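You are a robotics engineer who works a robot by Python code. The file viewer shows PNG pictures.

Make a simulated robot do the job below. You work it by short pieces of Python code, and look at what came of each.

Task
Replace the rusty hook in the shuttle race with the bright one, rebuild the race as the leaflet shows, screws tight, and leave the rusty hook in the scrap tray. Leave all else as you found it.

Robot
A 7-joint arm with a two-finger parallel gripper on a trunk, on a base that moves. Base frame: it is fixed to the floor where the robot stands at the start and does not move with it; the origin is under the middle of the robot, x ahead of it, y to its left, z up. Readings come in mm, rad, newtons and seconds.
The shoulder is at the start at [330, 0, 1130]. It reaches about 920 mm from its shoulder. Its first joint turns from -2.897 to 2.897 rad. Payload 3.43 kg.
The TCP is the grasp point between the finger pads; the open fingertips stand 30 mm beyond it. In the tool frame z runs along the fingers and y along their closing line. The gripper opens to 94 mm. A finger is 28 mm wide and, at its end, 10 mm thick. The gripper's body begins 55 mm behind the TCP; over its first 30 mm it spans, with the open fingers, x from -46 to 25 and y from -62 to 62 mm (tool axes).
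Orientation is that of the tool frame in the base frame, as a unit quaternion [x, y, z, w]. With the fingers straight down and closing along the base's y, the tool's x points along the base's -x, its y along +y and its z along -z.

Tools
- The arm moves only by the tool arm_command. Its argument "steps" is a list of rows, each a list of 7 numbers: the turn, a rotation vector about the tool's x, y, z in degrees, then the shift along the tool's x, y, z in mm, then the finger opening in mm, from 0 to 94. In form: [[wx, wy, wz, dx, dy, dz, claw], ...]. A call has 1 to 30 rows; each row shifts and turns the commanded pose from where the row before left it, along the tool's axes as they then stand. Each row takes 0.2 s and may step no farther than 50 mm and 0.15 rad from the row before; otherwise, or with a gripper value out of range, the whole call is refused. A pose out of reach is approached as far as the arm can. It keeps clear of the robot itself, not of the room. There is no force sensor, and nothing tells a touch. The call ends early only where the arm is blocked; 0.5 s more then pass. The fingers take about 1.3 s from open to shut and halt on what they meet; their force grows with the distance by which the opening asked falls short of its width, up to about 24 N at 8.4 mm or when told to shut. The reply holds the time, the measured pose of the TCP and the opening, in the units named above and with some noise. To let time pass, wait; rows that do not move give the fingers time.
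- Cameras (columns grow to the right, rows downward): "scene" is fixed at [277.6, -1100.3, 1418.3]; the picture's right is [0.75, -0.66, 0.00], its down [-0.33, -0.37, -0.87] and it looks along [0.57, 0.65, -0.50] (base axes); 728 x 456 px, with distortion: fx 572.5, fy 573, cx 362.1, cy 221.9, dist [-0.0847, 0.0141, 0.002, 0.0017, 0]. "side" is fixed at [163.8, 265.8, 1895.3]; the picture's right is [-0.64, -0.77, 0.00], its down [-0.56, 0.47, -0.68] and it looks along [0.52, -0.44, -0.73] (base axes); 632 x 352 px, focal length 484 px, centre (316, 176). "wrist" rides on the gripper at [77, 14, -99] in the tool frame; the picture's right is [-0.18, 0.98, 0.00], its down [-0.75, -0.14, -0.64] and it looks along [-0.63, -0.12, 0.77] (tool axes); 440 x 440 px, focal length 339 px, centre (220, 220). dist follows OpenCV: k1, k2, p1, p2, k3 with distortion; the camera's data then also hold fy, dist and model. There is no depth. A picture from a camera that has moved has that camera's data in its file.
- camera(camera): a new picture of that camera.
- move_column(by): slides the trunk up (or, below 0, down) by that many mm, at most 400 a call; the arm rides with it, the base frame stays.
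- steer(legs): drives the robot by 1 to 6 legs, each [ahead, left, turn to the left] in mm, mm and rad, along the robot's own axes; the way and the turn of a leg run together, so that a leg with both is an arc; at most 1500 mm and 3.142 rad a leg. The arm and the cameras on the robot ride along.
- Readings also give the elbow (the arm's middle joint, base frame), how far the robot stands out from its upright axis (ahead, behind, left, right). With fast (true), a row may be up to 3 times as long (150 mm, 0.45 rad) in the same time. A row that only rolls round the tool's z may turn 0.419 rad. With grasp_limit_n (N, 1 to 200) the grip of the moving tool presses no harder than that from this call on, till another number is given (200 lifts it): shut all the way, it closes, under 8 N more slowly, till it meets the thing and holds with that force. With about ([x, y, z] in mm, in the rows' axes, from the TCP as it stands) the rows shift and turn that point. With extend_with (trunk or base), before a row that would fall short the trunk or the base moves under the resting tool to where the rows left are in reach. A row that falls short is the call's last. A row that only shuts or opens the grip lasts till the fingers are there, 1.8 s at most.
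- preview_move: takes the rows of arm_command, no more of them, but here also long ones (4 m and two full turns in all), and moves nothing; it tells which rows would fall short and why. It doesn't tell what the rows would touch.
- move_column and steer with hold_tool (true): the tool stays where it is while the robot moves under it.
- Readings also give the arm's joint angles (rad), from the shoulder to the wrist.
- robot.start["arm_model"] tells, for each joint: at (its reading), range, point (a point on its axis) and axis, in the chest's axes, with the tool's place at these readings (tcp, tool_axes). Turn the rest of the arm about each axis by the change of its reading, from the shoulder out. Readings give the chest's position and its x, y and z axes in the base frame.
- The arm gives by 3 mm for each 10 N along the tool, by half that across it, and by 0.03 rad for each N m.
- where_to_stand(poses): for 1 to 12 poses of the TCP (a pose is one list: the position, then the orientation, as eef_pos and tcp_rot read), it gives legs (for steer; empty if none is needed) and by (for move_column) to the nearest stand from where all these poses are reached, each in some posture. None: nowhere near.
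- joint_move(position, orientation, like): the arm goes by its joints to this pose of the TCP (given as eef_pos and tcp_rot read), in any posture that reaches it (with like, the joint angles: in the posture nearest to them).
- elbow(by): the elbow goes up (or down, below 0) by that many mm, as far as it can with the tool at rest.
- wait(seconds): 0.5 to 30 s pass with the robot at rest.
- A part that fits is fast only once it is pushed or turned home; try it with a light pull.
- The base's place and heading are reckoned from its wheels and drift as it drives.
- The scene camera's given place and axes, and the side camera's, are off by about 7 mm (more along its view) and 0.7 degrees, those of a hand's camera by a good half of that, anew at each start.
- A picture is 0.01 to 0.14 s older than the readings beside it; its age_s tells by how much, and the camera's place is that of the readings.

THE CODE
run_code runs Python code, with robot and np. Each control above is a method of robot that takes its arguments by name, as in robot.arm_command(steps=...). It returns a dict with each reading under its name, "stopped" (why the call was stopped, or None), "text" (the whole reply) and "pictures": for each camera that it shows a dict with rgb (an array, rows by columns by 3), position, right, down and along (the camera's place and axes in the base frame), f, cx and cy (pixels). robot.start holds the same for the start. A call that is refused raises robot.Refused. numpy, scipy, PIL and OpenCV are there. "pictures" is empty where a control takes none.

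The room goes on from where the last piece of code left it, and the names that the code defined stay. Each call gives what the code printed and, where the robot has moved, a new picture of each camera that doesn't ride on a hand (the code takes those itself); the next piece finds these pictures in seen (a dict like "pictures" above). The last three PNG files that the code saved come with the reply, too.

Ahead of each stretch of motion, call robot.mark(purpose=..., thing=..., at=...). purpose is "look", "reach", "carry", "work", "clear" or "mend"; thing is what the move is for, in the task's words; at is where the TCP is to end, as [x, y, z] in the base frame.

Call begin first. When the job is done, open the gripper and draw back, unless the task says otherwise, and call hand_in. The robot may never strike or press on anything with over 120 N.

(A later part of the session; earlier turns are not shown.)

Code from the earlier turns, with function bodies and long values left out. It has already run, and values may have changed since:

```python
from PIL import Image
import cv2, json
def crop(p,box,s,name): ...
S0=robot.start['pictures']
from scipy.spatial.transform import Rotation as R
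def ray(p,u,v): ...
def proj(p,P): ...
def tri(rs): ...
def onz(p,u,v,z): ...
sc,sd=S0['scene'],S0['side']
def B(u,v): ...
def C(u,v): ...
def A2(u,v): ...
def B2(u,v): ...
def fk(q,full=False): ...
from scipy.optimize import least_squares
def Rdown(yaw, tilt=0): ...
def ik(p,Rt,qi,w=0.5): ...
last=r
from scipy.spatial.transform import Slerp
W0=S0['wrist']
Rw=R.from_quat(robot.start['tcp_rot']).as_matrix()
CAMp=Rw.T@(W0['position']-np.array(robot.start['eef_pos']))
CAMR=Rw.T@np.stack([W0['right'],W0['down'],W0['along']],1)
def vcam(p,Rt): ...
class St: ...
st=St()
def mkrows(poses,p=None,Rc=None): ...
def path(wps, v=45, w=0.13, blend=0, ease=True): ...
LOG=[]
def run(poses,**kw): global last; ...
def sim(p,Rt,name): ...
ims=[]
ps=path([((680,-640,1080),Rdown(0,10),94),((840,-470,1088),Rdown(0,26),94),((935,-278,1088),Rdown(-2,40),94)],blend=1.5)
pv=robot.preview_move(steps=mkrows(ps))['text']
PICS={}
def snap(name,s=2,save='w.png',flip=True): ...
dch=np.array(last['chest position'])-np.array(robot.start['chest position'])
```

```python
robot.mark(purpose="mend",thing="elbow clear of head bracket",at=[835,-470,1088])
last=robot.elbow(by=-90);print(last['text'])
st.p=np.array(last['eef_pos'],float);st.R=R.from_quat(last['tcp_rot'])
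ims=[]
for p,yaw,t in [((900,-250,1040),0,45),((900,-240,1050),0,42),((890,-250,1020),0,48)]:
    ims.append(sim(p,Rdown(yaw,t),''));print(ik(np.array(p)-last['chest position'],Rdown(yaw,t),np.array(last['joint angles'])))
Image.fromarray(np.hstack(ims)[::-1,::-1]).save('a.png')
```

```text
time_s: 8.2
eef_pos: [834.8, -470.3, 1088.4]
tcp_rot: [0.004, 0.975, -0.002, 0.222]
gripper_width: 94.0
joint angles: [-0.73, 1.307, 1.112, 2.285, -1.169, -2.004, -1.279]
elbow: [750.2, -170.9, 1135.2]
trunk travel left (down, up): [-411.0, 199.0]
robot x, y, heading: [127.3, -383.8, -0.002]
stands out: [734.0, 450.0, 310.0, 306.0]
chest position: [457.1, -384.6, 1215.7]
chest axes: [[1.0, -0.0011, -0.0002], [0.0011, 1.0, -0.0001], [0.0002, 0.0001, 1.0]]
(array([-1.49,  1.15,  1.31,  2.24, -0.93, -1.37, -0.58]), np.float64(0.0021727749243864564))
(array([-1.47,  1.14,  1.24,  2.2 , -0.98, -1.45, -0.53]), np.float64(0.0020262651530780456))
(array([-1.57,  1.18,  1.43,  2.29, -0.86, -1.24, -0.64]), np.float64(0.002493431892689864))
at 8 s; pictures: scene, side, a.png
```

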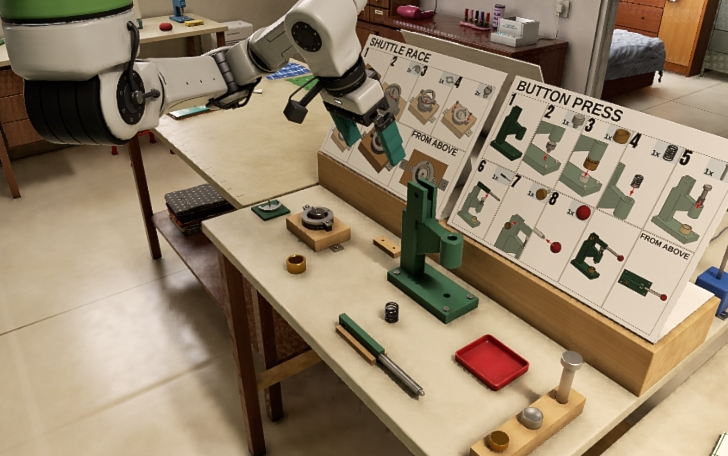

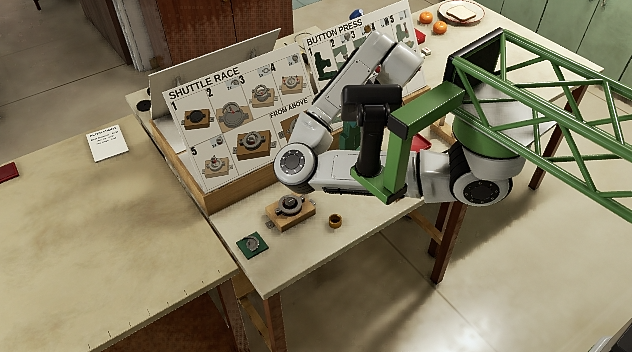

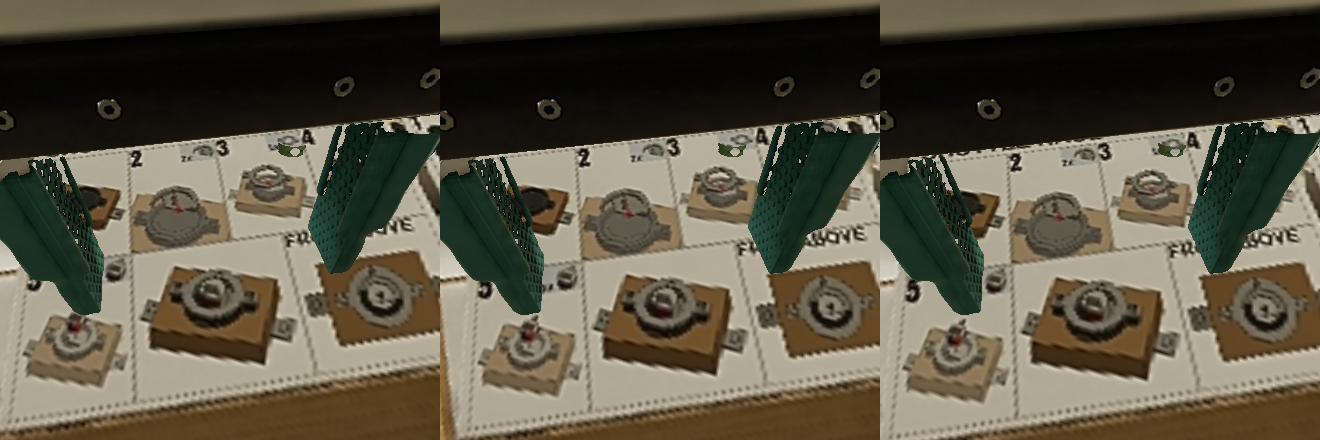

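```python
ps=path([((875,-370,1060),Rdown(0,32),94),((915,-245,1045),Rdown(0,42),94)],v=38,blend=1.5)
pv=robot.preview_move(steps=mkrows(ps))['text'];print(len(ps),pv)
if 'fall short:' not in pv:
    robot.mark(purpose="look",thing="leaflet",at=[915,-245,1045])
    run(ps);print(last['text']);p=snap('leaf2',2.5)
    f=np.ascontiguousarray(p['rgb'][::-1,::-1]);crop(f,(110,125,320,265),5.5,'a.png');crop(f,(0,240,300,410),4.5,'b.png')
```

```text
8 every row is in reach
t 10.2 pos [915.2, -246.0, 1046.0] err [ 0.2 -1.   1. ] roterr [ 0.12  0.06 -0.32] grip 94.0 q [-1.449, 1.244, 1.321, 2.157, -1.002, -1.346, -0.599] stopped None
time_s: 10.2
eef_pos: [915.2, -246.0, 1046.0]
tcp_rot: [0.003, 0.934, 0.0, 0.358]
gripper_width: 94.0
joint angles: [-1.449, 1.244, 1.321, 2.157, -1.002, -1.346, -0.599]
elbow: [536.5, -38.2, 1104.7]
joints allow a turn about the tool's z of: [0.698, -3.142]
trunk travel left (down, up): [-411.0, 199.0]
robot x, y, heading: [127.3, -383.8, -0.002]
stands out: [819.0, 450.0, 429.0, 307.0]
chest position: [457.0, -384.6, 1216.0]
chest axes: [[1.0, -0.0012, -0.0001], [0.0012, 1.0, -0.0001], [0.0001, 0.0001, 1.0]]
at 10 s; pictures: scene, side, w.png, a.png, b.png
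```

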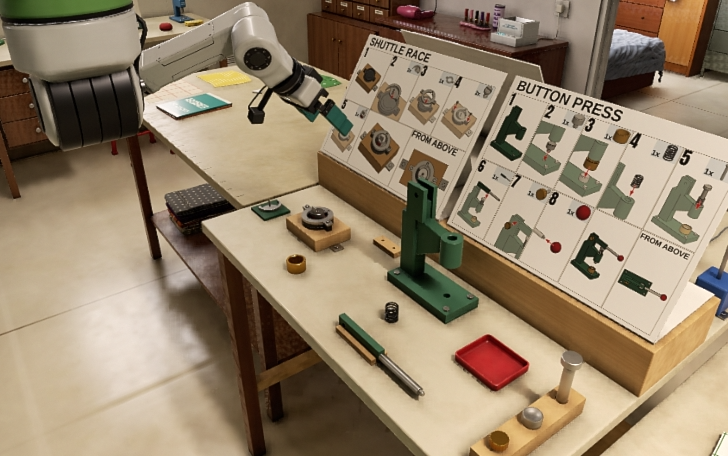

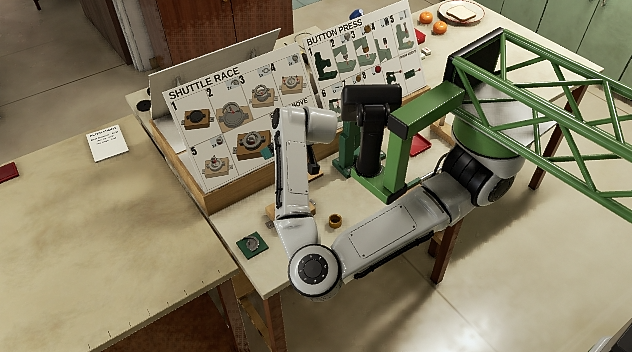

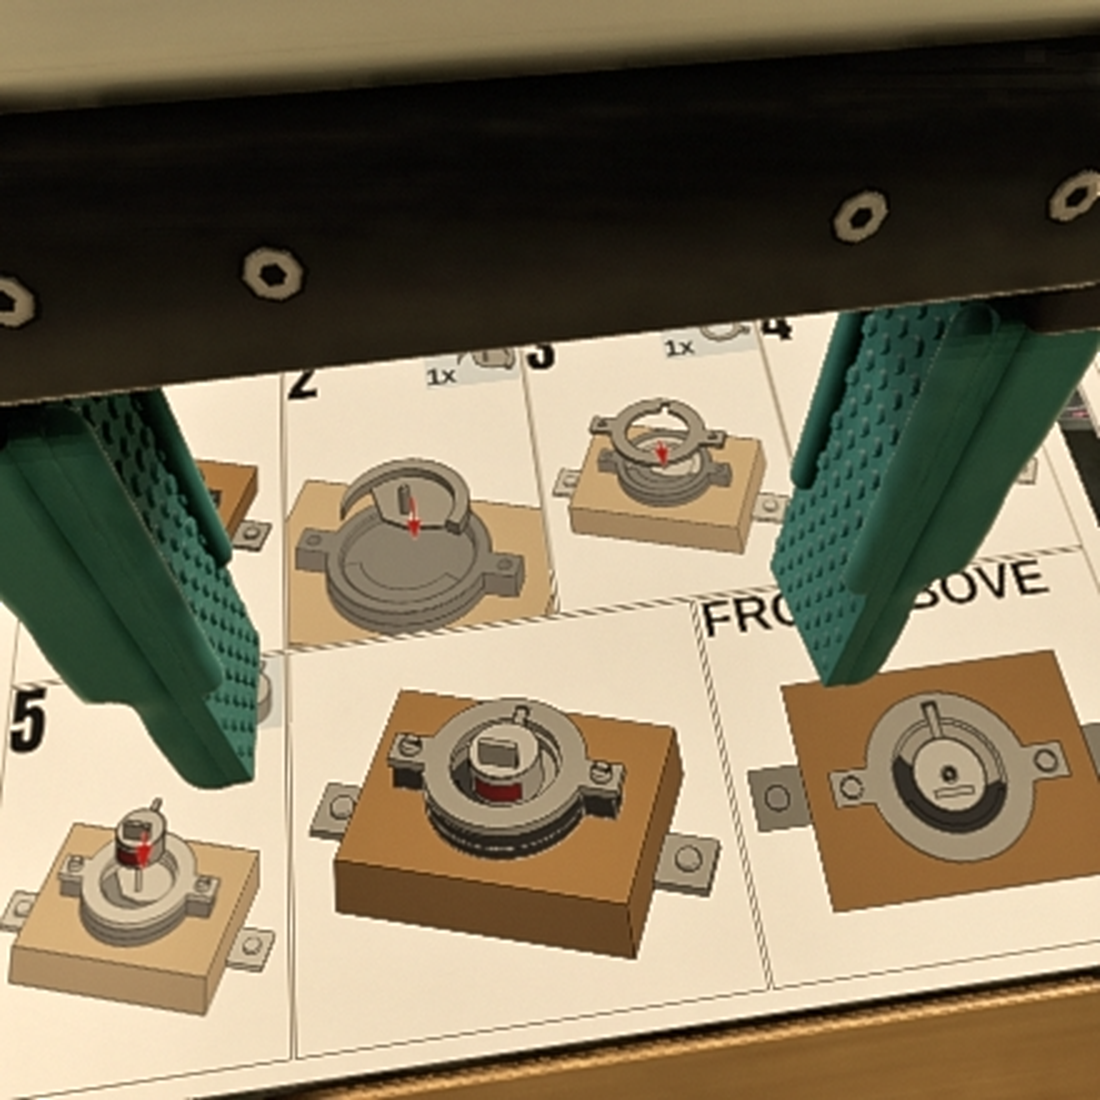

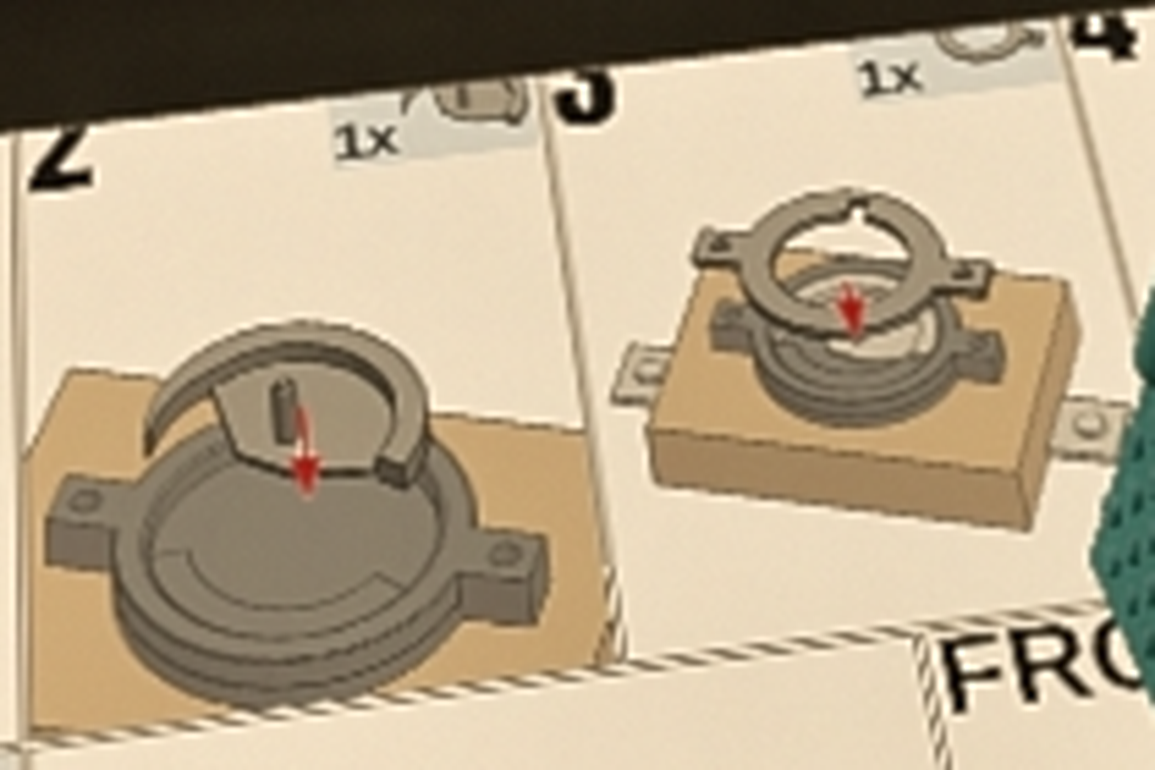

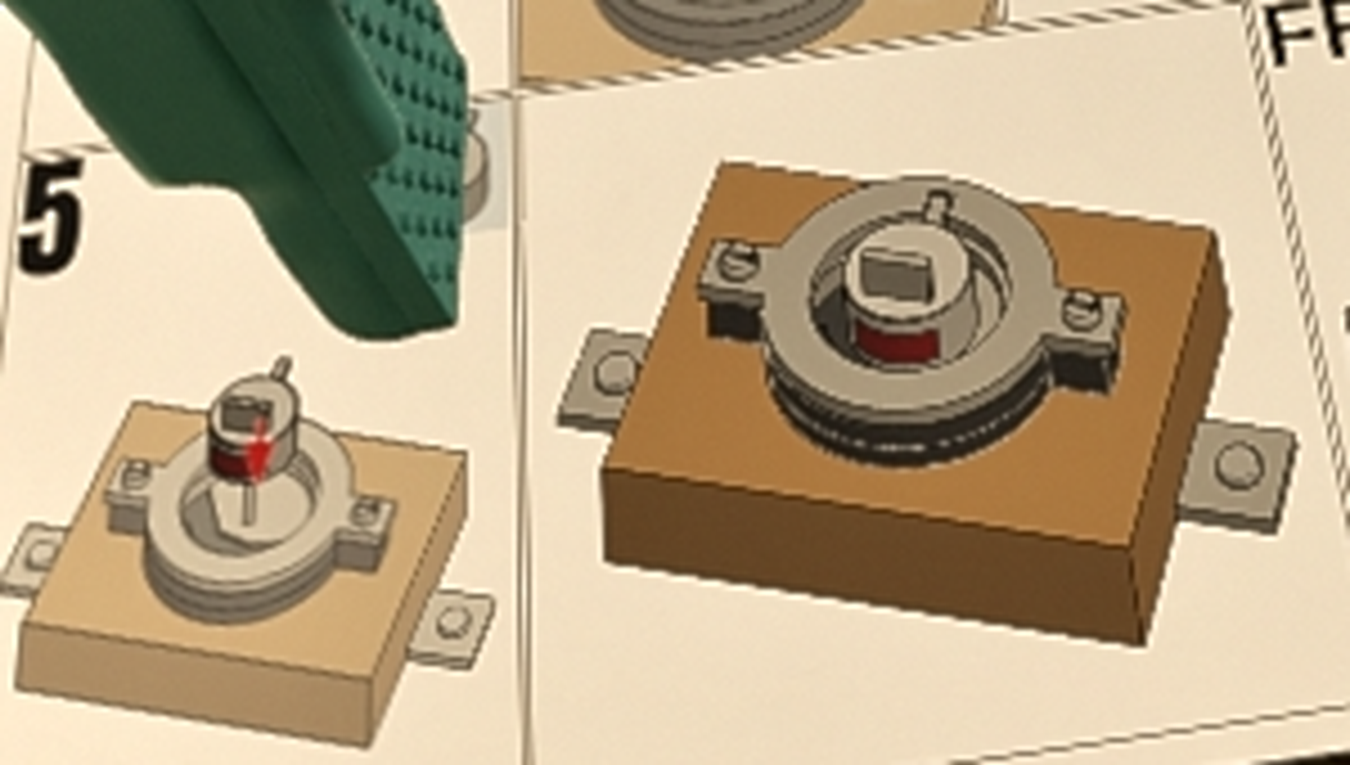

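```python
ps=path([((893,-250,935),Rdown(-5,0),94)],v=38,w=0.12)
pv=robot.preview_move(steps=mkrows(ps))['text'];print(len(ps),pv)
if 'fall short:' not in pv:
    robot.mark(purpose="reach",thing="bobbin case",at=[893,-250,935])
    run(ps);print(last['text']);p=snap('r1',2.5)
```

```text
8 every row is in reach
t 12.2 pos [893.3, -249.9, 936.8] err [0.3 0.1 1.8] roterr [-0.01 -0.34 -0.16] grip 94.0 q [-1.208, 1.3, 1.52, 1.74, -1.311, -1.66, -0.424] stopped None
time_s: 12.2
eef_pos: [893.3, -249.9, 936.8]
tcp_rot: [0.045, 0.999, 0.0, 0.003]
gripper_width: 94.0
joint angles: [-1.208, 1.3, 1.52, 1.74, -1.311, -1.66, -0.424]
elbow: [619.1, -63.1, 1120.1]
joints allow a turn about the tool's z of: [2.443, -2.618]
trunk travel left (down, up): [-411.0, 199.0]
robot x, y, heading: [127.3, -383.8, -0.002]
stands out: [842.0, 450.0, 400.0, 306.0]
chest position: [457.0, -385.3, 1217.9]
chest axes: [[1.0, -0.0011, -0.0001], [0.0011, 1.0, -0.0001], [0.0001, 0.0001, 1.0]]
at 12 s; pictures: scene, side, w.png
```

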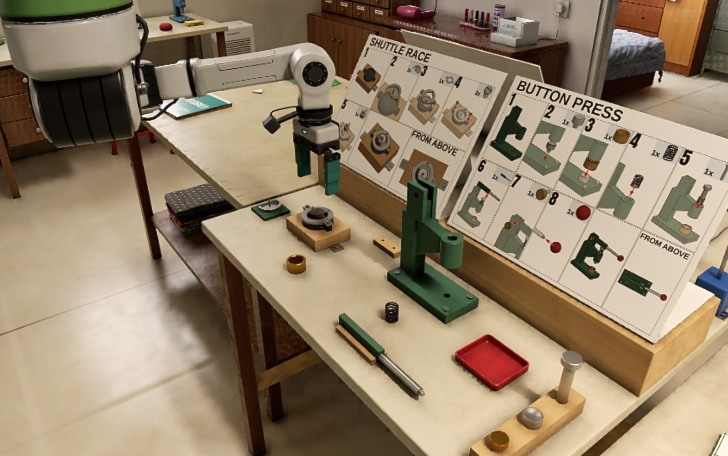

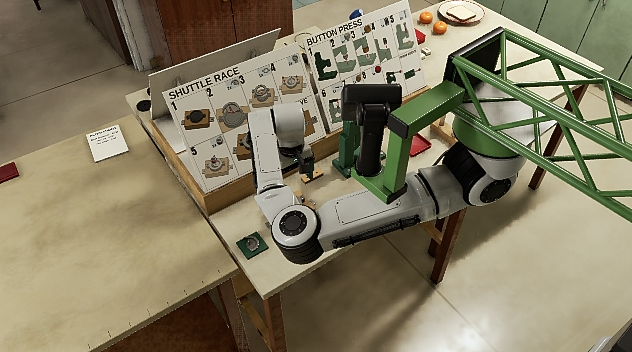

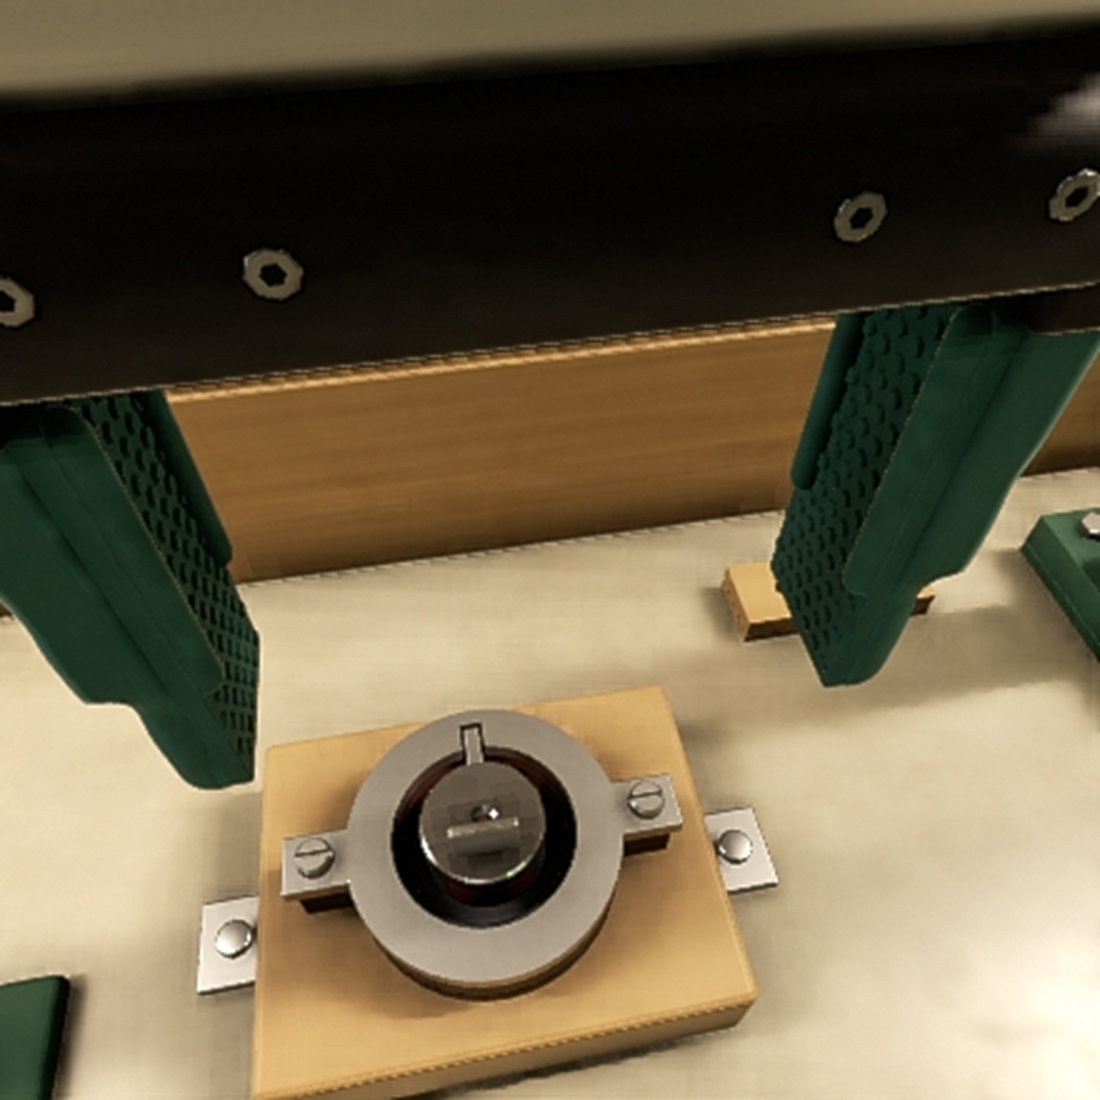

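```python
def avg(name,n=4):
    ps=[robot.camera(camera='wrist') for i in range(n)]
    p=dict(ps[-1]['pictures']['wrist']);p['rgb']=np.mean([a['pictures']['wrist']['rgb'] for a in ps],0).round().astype('u1')
    for k in ['position','right','down','along']: p[k]=np.mean([a['pictures']['wrist'][k] for a in ps],0)
    p['cp']=st.p.copy();p['cR']=st.R;p['keys']=list(ps[0].keys())
    if 'eef_pos' in ps[0]:
        p['tcp']=np.mean([a['eef_pos'] for a in ps],0);p['g']=np.mean([a['gripper_width'] for a in ps])
    M=np.stack([p['right'],p['down'],p['along']],1)
    p['sd']=np.std([a['pictures']['wrist']['position'] for a in ps],0)
    PICS[name]=p;return p
def fl(p): return np.ascontiguousarray(p['rgb'][::-1,::-1])
ZM={}
def zoom(p,box,s,name,gamma=1.0):
    im=(255*(fl(p)/255.)**gamma).astype('u1');crop(im,box,s,name);ZM[name]=(box,s)
def U(box,s,u,v):
    # zoomed flipped picture coords -> raw pixel (edge-origin)
    return 440-(box[0]+u/s),440-(box[1]+v/s)
p=avg('r1');print(p['keys'],p['sd'],p['position'],p.get('tcp'))
zoom(p,(100,270,290,410),7,'a.png',0.7)
crop(seen['scene'],(280,130,370,260),8,'b.png')
```

```text
['stopped', 'text', 'taken', 'pictures'] [0. 0. 0.] [ 817.3 -229.  1036.1] None
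at 12 s; pictures: a.png, b.png
```

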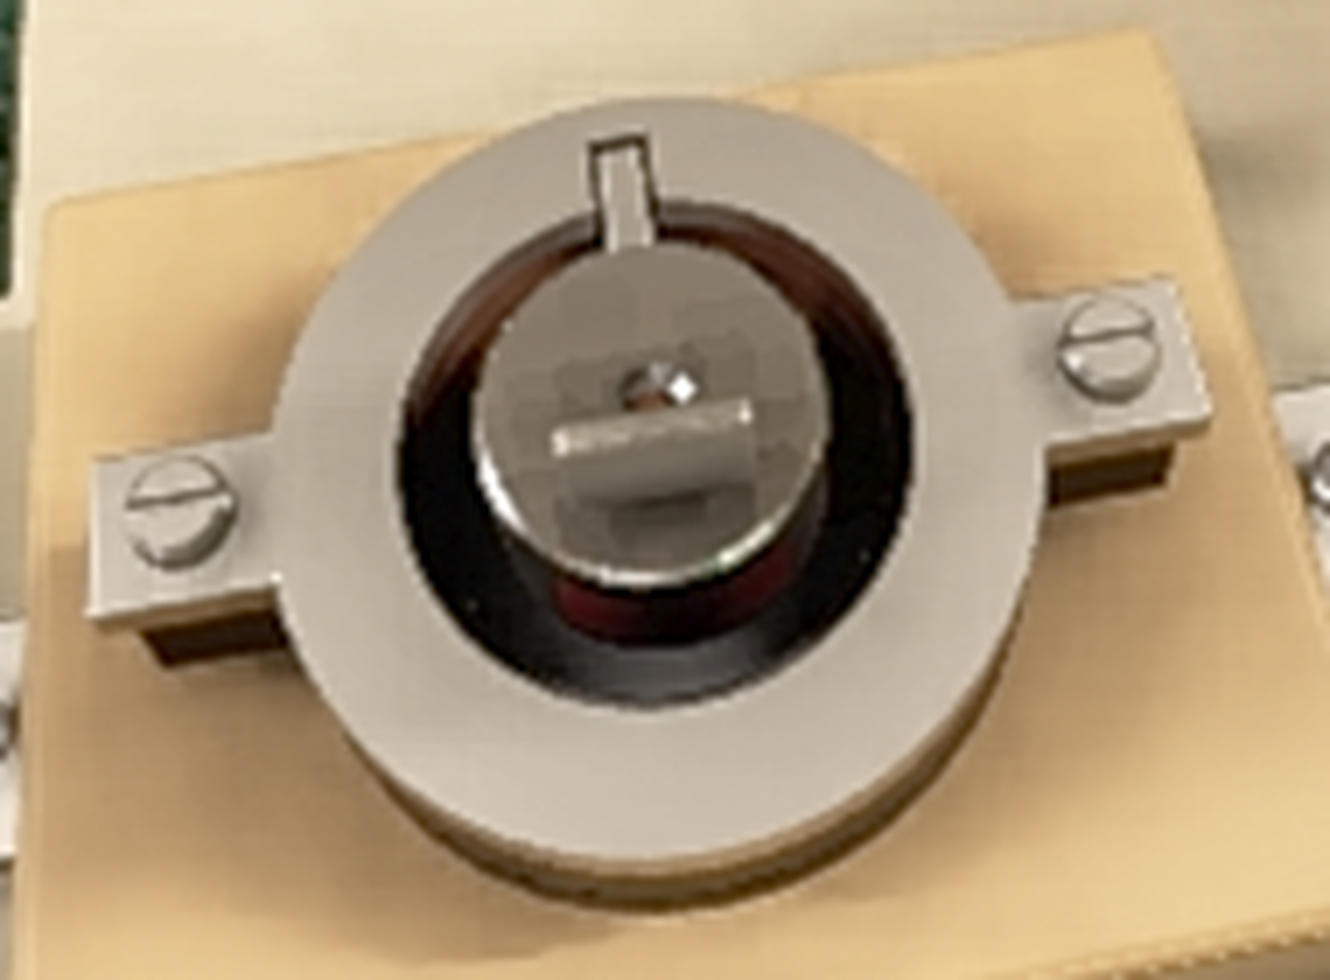

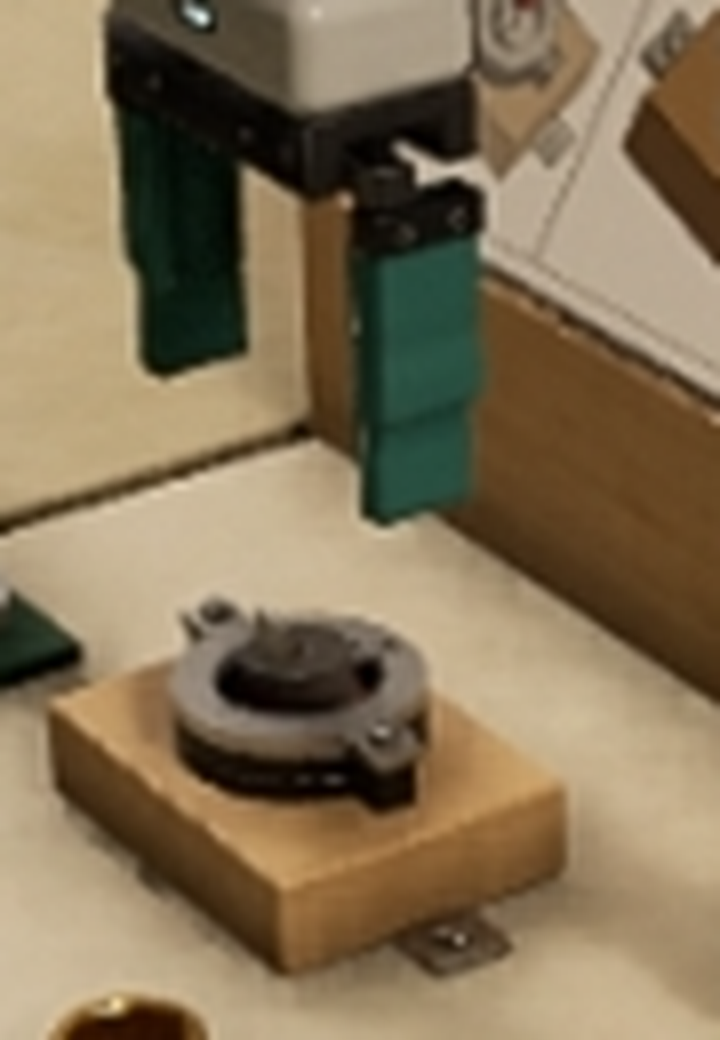

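```python
p=PICS['r1'];p['tcp']=np.array(last['eef_pos']);p['rot']=R.from_quat(last['tcp_rot'])
M=p['rot'].as_matrix();print(M.T@(p['position']-p['tcp']),M.T@np.stack([p['right'],p['down'],p['along']],1))
tc=vcam([0,0,0],R.identity())
for P in [(14,47,30),(-14,47,30),(14,-47,30),(-14,-47,30)]: print(P,(440-proj(tc,P))*2.5)
bx=(100,270,290,410)
for z in [825,830,835]:
    a=onz(p,*U(bx,7,178,497),z+4);b=onz(p,*U(bx,7,1108,333),z+4);print(z,a,b,np.linalg.norm(a-b),np.degrees(np.arctan2(*(a-b)[:2])),(a+b)/2)
def overlay(p,box,s,name,polys,gamma=0.8):
    im=(255*(fl(p)/255.)**gamma).astype('u1');im=np.array(Image.fromarray(im).crop(box).resize((int((box[2]-box[0])*s),int((box[3]-box[1])*s)),Image.BICUBIC))
    for P,col in polys:
        uv=((440-proj(p,P))-box[:2])*s-0.5
        if len(uv)==1: cv2.drawMarker(im,tuple(int(round(x)) for x in uv[0]),col,cv2.MARKER_CROSS,12,1)
        else: cv2.polylines(im,[np.round(uv*16).astype('i4')],False,col,1,cv2.LINE_AA,4)
    Image.fromarray(im).save(name)
pt=dict(tc);pt['rgb']=p['rgb']
polys=[(np.array([(14,s*47,-20),(14,s*47,30),(-14,s*47,30),(-14,s*47,-20)]),(255,0,0)) for s in (1,-1)]+[(np.array([(14,s*47,30),(14,s*57,30),(14,s*57,10)]),(255,0,0)) for s in (1,-1)]
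overlay(pt,(20,180,140,330),7,'a.png',polys,0.6);overlay(pt,(280,150,400,300),7,'b.png',polys,0.6)
```

```text
[ 76.97  14.01 -99.76] [[-0.18 -0.75 -0.63]
 [ 0.98 -0.14 -0.12]
 [ 0.   -0.64  0.77]]
(14, 47, 30) [[275.23 798.28]]
(-14, 47, 30) [[278.43 653.38]]
(14, -47, 30) [[827.73 703.6 ]]
(-14, -47, 30) [[771.57 578.66]]
825 [ 907.7  -194.02  829.  ] [ 899.9  -277.81  829.  ] 84.15024830623376 5.319174700168715 [ 903.8  -235.92  829.  ]
830 [ 905.51 -194.87  834.  ] [ 897.9  -276.63  834.  ] 82.11861507817397 5.319174700168726 [ 901.71 -235.75  834.  ]
835 [ 903.33 -195.71  839.  ] [ 895.91 -275.45  839.  ] 80.08698185011428 5.31917470016873 [ 899.62 -235.58  839.  ]
at 12 s; pictures: a.png, b.png
```

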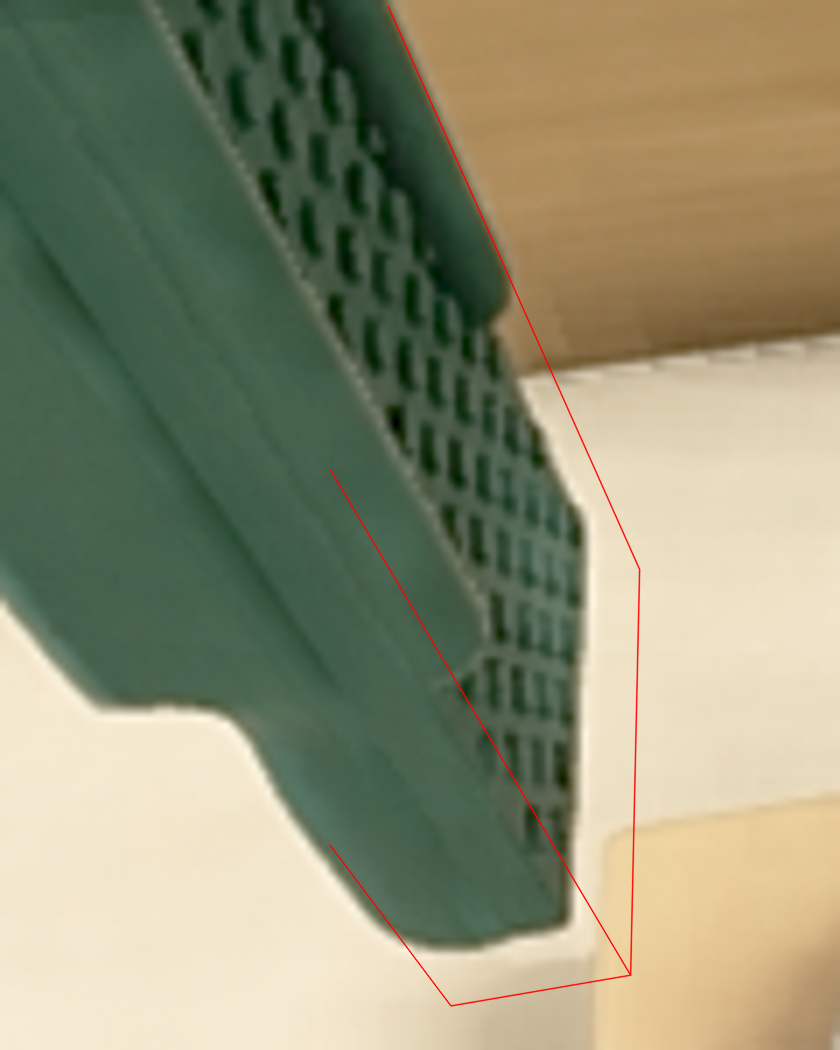

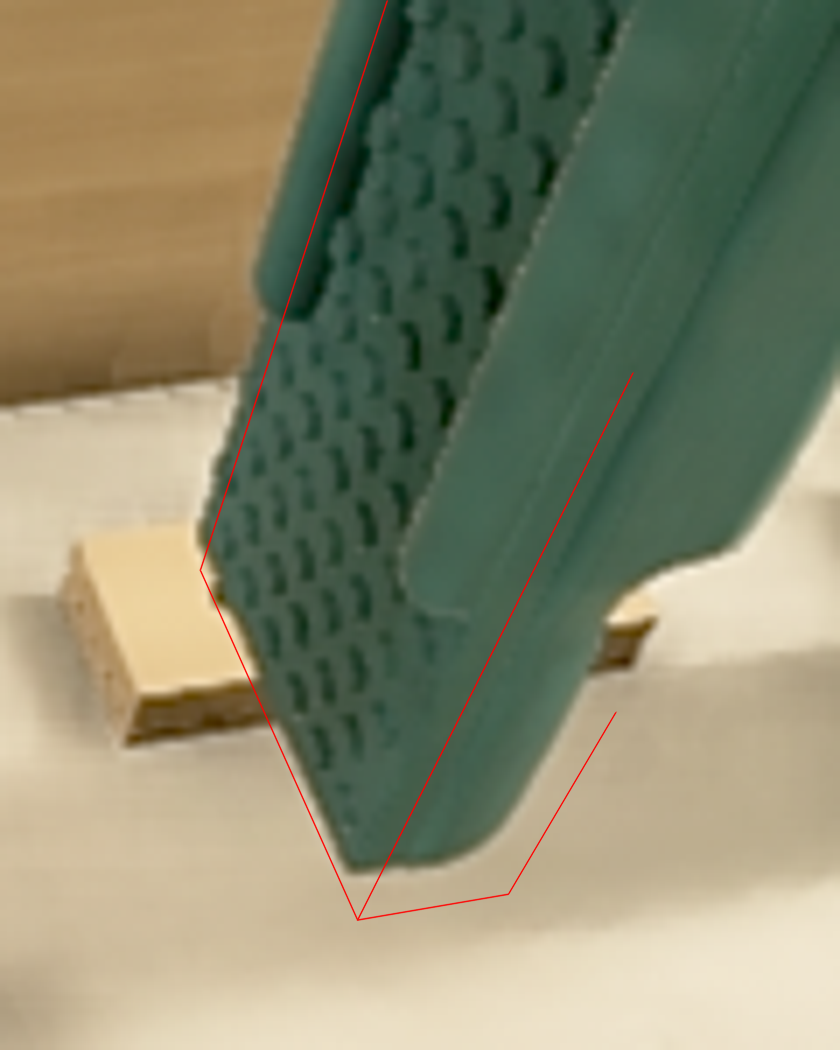

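```python
for z in [840,845,850]: print(z,onz(p,*U(bx,7,651,425),z))
for z in [833,837,841]: print(z,onz(p,*U(bx,7,652,415),z))
ps=path([((895,-235,902),Rdown(-95.3,0),30)],v=38,w=0.14)
pv=robot.preview_move(steps=mkrows(ps))['text'];print(len(ps),pv)
def shot(name,n=3):
    p=avg(name,n);p['tcp']=np.array(last['eef_pos']);p['rot']=R.from_quat(last['tcp_rot']);p['g']=last['gripper_width'];return p
if 'fall short:' not in pv:
    robot.mark(purpose="reach",thing="bobbin case",at=[895,-235,902])
    run(ps);print(last['text']);p=shot('r2');zoom(p,(0,0,440,440),2.5,'w.png',0.8)
```

```text
840 [ 898.25 -235.1   840.  ]
845 [ 896.19 -234.95  845.  ]
850 [ 894.12 -234.79  850.  ]
833 [ 902.  -235.6  833. ]
837 [ 900.33 -235.47  837.  ]
841 [ 898.66 -235.34  841.  ]
13 every row is in reach
t 15.3 pos [895.9, -235.3, 904.3] err [ 0.9 -0.3  2.3] roterr [ 0.25  0.23 -0.21] grip 29.9 q [-1.213, 1.374, 1.669, 1.679, -1.361, -1.501, 1.183] stopped None
time_s: 15.3
eef_pos: [895.9, -235.3, 904.3]
tcp_rot: [0.74, 0.672, 0.0, -0.003]
gripper_width: 29.9
joint angles: [-1.213, 1.374, 1.669, 1.679, -1.361, -1.501, 1.183]
elbow: [618.7, -58.6, 1141.3]
joints allow a turn about the tool's z of: [1.571, -4.363]
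trunk travel left (down, up): [-411.0, 199.0]
robot x, y, heading: [127.3, -383.8, -0.002]
stands out: [844.0, 450.0, 401.0, 306.0]
chest position: [457.8, -385.5, 1215.8]
chest axes: [[1.0, -0.0012, -0.0002], [0.0012, 1.0, -0.0001], [0.0002, 0.0001, 1.0]]
at 15 s; pictures: scene, side, w.png
```

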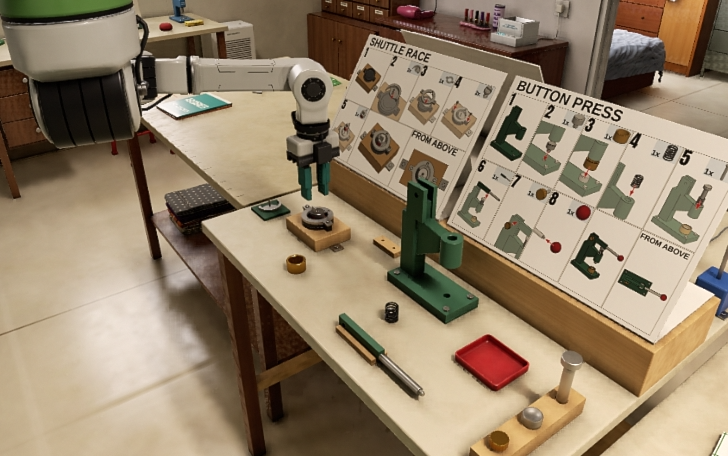

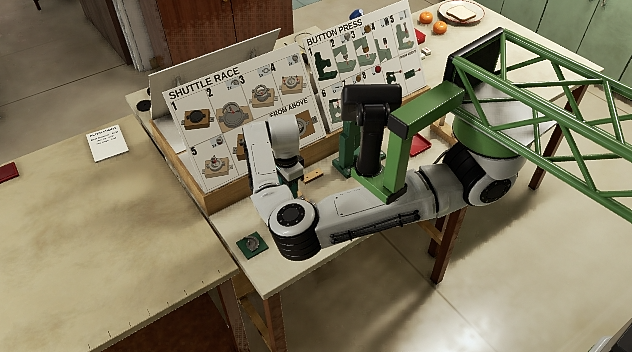

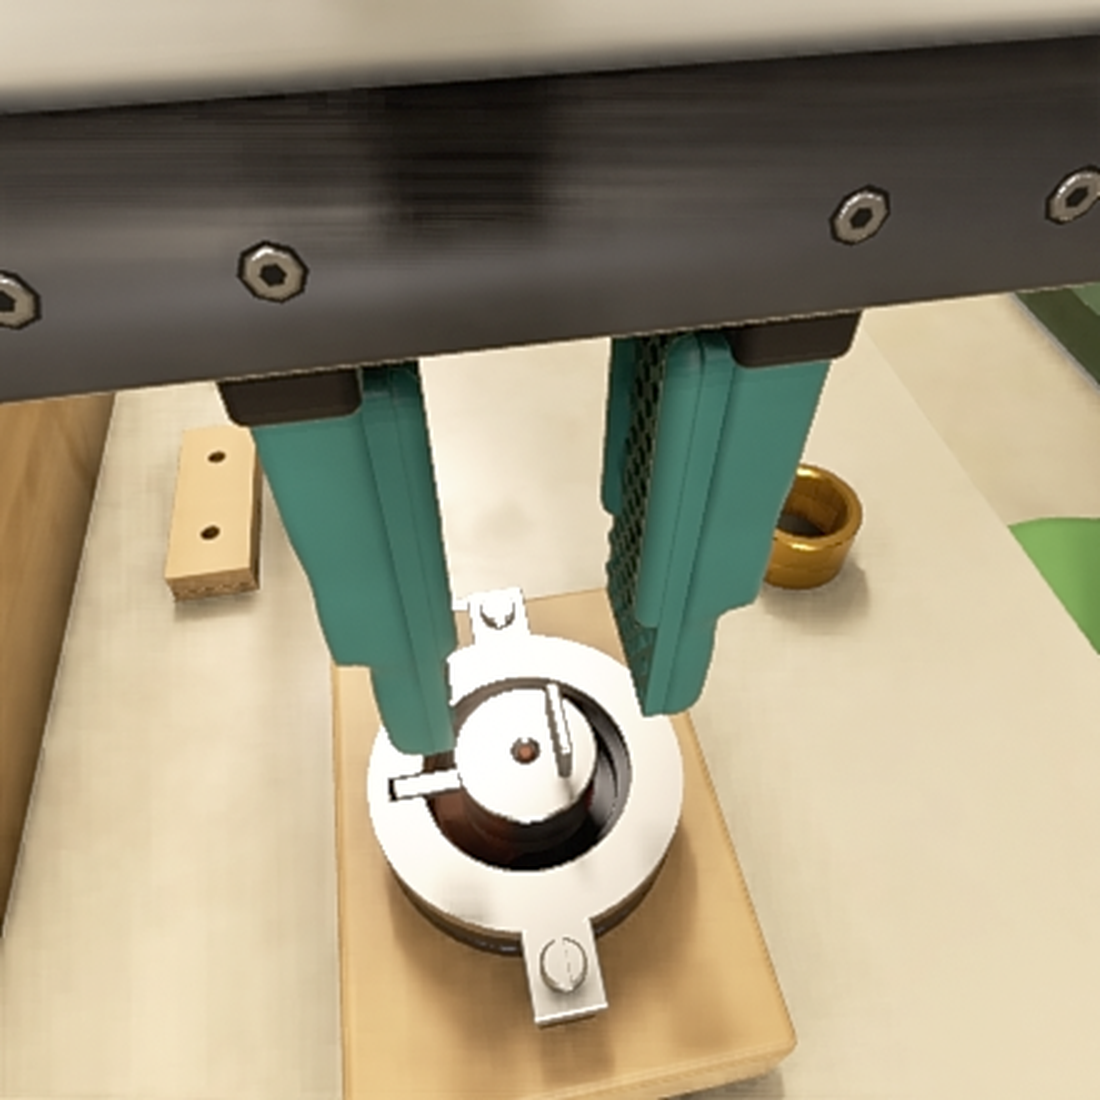

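```python
p=PICS['r2']
zoom(p,(135,225,285,420),6,'a.png',1.6)
zoom(p,(140,200,300,320),8,'b.png',0.8)
zoom(PICS['r1'],(70,265,320,440),5.5,'c.png',1.0)
```

```text
at 15 s; pictures: a.png, b.png, c.png
```

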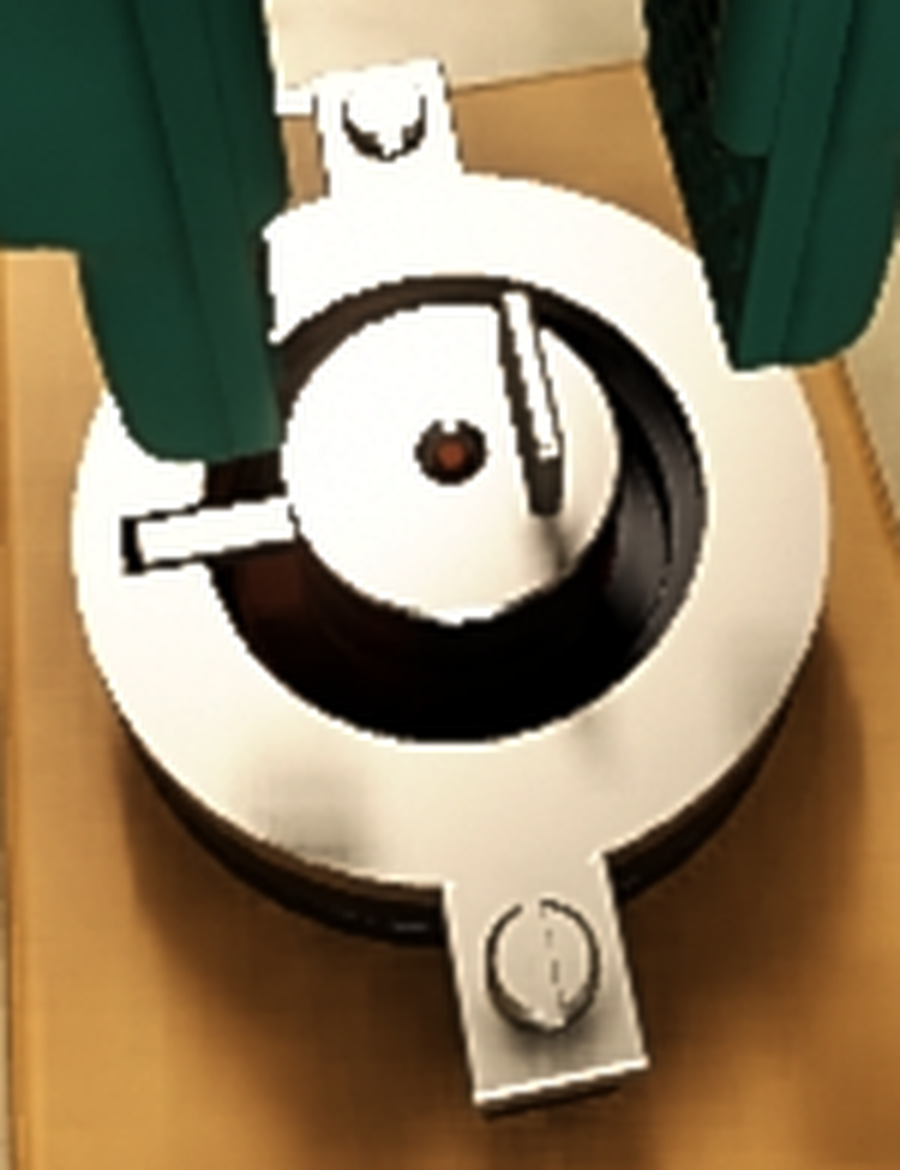

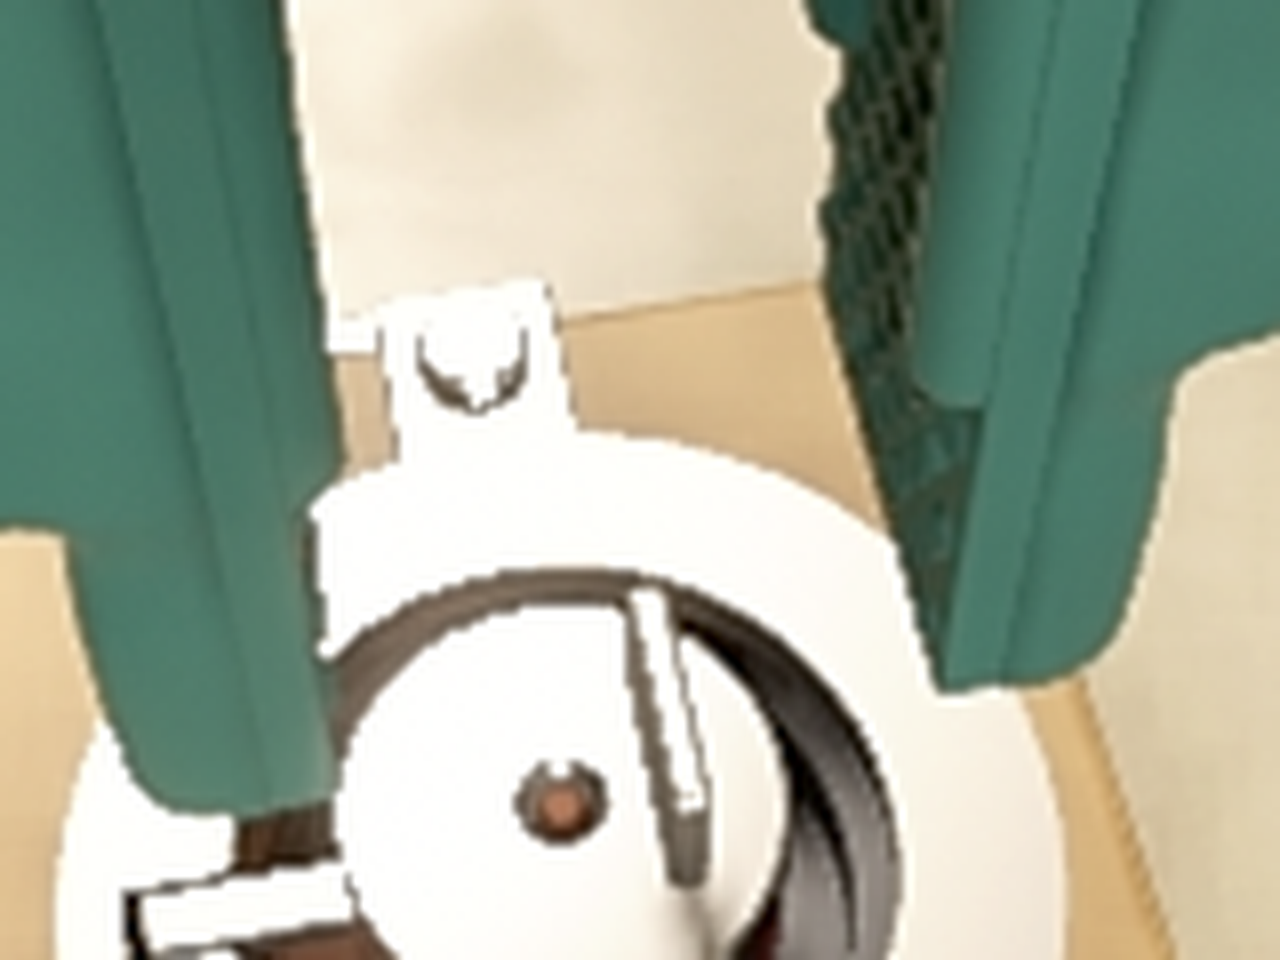

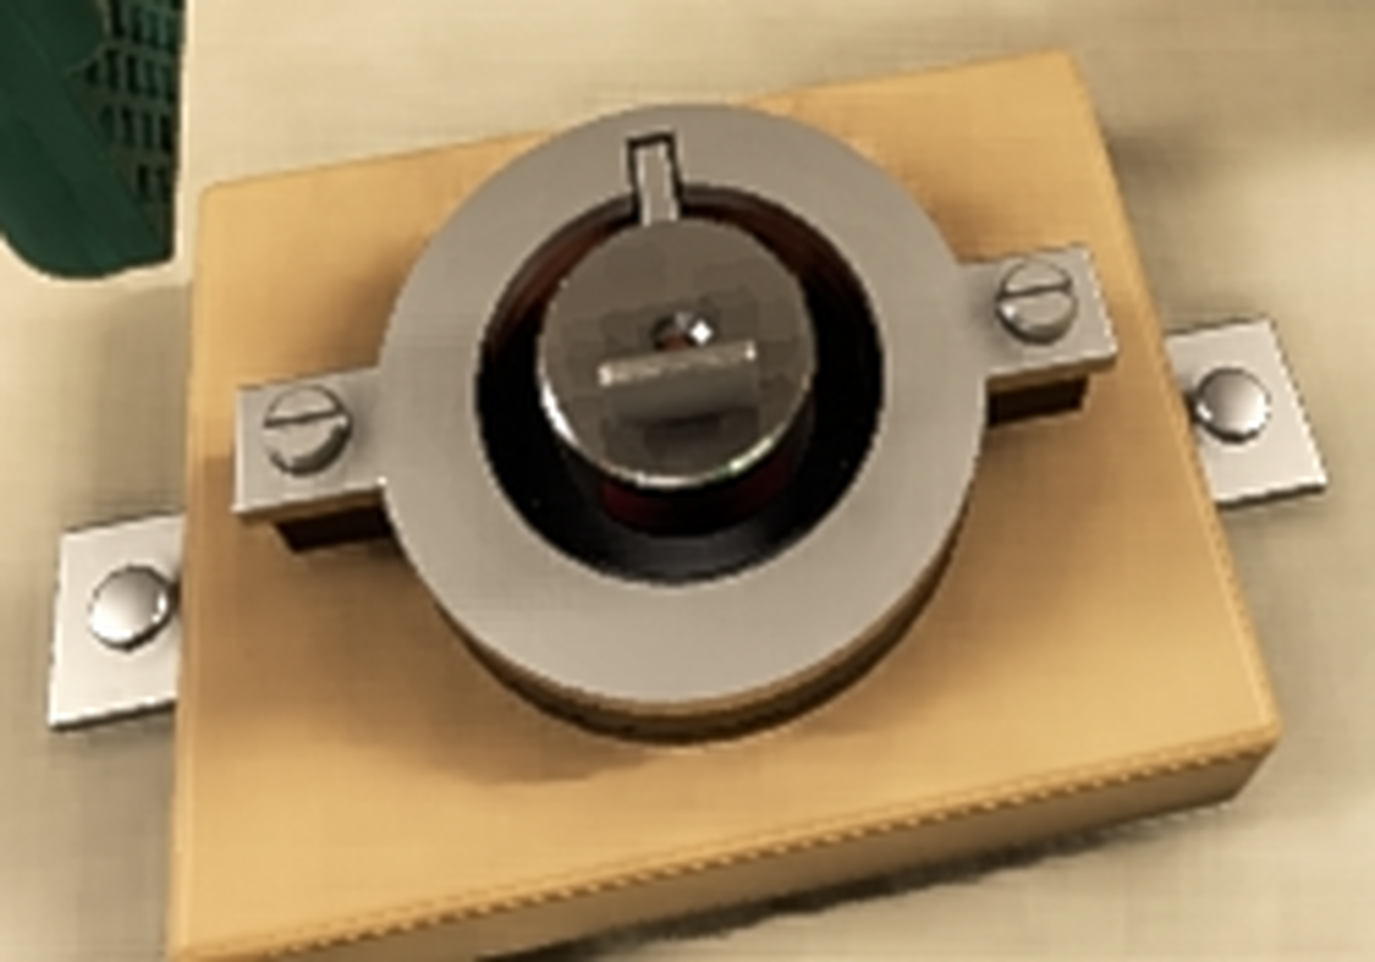

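```python
OBS={}
def add(pic,box,s,**kw):
    for k,v in kw.items(): OBS[(pic,k)]=U(box,s,*v)
add('r1',(100,270,290,410),7,Lfo=(90,462),Lno=(88,614),Lnr=(277,577),Lfr=(272,433),Rfo=(1172,278),Rno=(1212,413),Rnr=(1046,446),Rfr=(1008,302),nL=(588,143),nR=(649,133),sL=(178,497),sR=(1108,333),tabL=(553,441),tabR=(751,411))
add('r1',(70,265),5.5,bNL=(168,955))
add('r2',(135,225),6,Lfo=(476,1102),Lno=(647,1064),Lnr=(604,853),Lfr=(445,881),Rno=(440,61),Rfo=(311,78),Rnr=(461,171),Rfr=(329,197),nL=(124,574),nR=(122,519),sL=(543,950),sR=(384,105),tabL=(546,457),tabR=(514,292))
add('r2',(0,0),2.5,bNL=(796,1046))
FO=[(94,1,1,U((20,180),7,570,921)),(94,-1,1,U((20,180),7,586,520)),(94,1,-1,U((280,150),7,349,872)),(94,-1,-1,U((280,150),7,199,540)),
(29.9,1,1,U((140,200),8,330,800)),(29.9,1,-1,U((140,200),8,941,692))]
for k,p in PICS.items():
    M=p['rot'].as_matrix();print(k,M.T@(p['position']-p['tcp']))
CAMp=np.array([77.,14,-99.5])
def cmat(p): return np.stack([p['right'],p['down'],p['along']],1)
CAMR=R.concatenate([R.from_matrix(p['rot'].as_matrix().T@cmat(p)) for p in PICS.values()]).mean().as_matrix()
CAMp=np.mean([p['rot'].as_matrix().T@(p['position']-p['tcp']) for p in PICS.values()],0)
tc=vcam([0,0,0],R.identity())
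def corr(p,c):
    M=R.from_matrix(cmat(p)).as_matrix();q=dict(p);q['position']=np.array(p['position'])+M@c[:3];M2=M@R.from_rotvec(np.radians(c[3:6])).as_matrix()
    q['right'],q['down'],q['along']=M2.T;return q
FLAT=['Lfo','Lno','Lnr','Lfr','Rfo','Rno','Rnr','Rfr','nL','nR']
def BA(show=True,sp=0.25,sr=0.08):
    global CAL,PTS,FG,DP
    names=sorted({k for _,k in OBS if sum(kk==k for _,kk in OBS)>1});pics=sorted({a for a,_ in OBS})
    X0=np.array([tri([ray(PICS[a],*uv) for (a,k),uv in OBS.items() if k==n])[0] for n in names])
    def unpack(x): return x[:6],x[6:8],x[8:8+6*len(pics)].reshape(-1,6),x[8+6*len(pics):].reshape(-1,3)
    def f(x):
        c,fg,dp,X=unpack(x);r=[c[:3]/[2.5,2.5,5],c[3:]/0.4,(fg-[14,0])/[1.5,1.5],(dp/[sp,sp,sp,sr,sr,sr]).ravel()]
        cs={a:corr(PICS[a],c+dp[i]) for i,a in enumerate(pics)}
        for (a,k),uv in OBS.items():
            if k in names: r.append((proj(cs[a],X[names.index(k)])[0]-uv)/0.4)
        t=corr(tc,c)
        for g,sx,sy,uv in FO: r.append((proj(t,[sx*fg[0],sy*(g/2+fg[1]),30])[0]-uv)/0.5)
        z=np.array([X[names.index(k),2] for k in FLAT if k in names]);r.append((z-z.mean())/0.1)
        return np.concatenate(r)
    s=least_squares(f,np.r_[np.zeros(6),14,0,np.zeros(6*len(pics)),X0.ravel()],loss='soft_l1',f_scale=2)
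    CAL,FG,dp,X=unpack(s.x);PTS=dict(zip(names,X));DP=dict(zip(pics,dp))
    sdv=np.sqrt(np.diag(np.linalg.inv(s.jac.T@s.jac)))
    print('cal',CAL,'sd',sdv[:8],'finger',FG,'rms',np.sqrt(np.mean(s.fun**2)))
    if show:
        for i,n in enumerate(names): print(n,X[i],sdv[8+6*len(pics)+3*i:][:3])
        t=corr(tc,CAL);print('finger res',[np.round(proj(t,[sx*FG[0],sy*(g/2+FG[1]),30])[0]-uv,1).tolist() for g,sx,sy,uv in FO]);print(DP)
BA()
def cam(name): return corr(PICS[name],CAL+DP.get(name,0))
```

```text
leaf [  75.69   15.52 -100.08]
leaf2 [ 75.42  16.16 -99.19]
r1 [ 76.97  14.01 -99.76]
r2 [ 79.17  15.16 -99.55]
cal [-4.21 -2.64  0.58  0.3   0.41 -0.38] sd [0.6  0.73 0.82 0.27 0.21 0.14 0.18 0.22] finger [13.69  1.13] rms 0.6808223679146559
Lfo [ 909.05 -188.02  826.03] [0.39 0.47 1.29]
Lfr [ 907.39 -204.14  826.04] [0.38 0.43 1.29]
Lno [ 895.63 -187.01  826.03] [0.38 0.46 1.28]
Lnr [ 894.34 -202.91  826.04] [0.38 0.43 1.28]
Rfo [ 900.7  -287.18  826.02] [0.44 0.7  1.29]
Rfr [ 902.24 -271.68  826.03] [0.4  0.62 1.29]
Rno [ 887.12 -285.93  826.03] [0.41 0.69 1.29]
Rnr [ 888.37 -270.95  826.04] [0.4  0.62 1.29]
bNL [ 859.22 -173.37  807.08] [0.52 0.57 1.47]
nL [ 928.63 -237.17  826.03] [0.46 0.49 1.29]
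nR [ 928.07 -242.75  826.02] [0.46 0.51 1.29]
sL [ 901.6  -196.03  830.79] [0.38 0.44 1.28]
sR [ 894.85 -278.33  830.85] [0.4  0.67 1.35]
tabL [ 891.93 -228.67  846.13] [0.35 0.42 1.04]
tabR [ 890.24 -244.69  845.87] [0.35 0.46 1.06]
finger res [[0.1, -0.2], [-0.4, -1.0], [-0.2, -0.5], [-0.1, 1.0], [-0.1, 1.1], [-0.0, -0.2]]
{'r1': array([ 0.19,  0.02, -0.29,  0.02,  0.14, -0.02]), 'r2': array([ 0.15,  0.  ,  0.32, -0.02,  0.02,  0.06])}
at 15 s; pictures: none, as the robot has not moved
```

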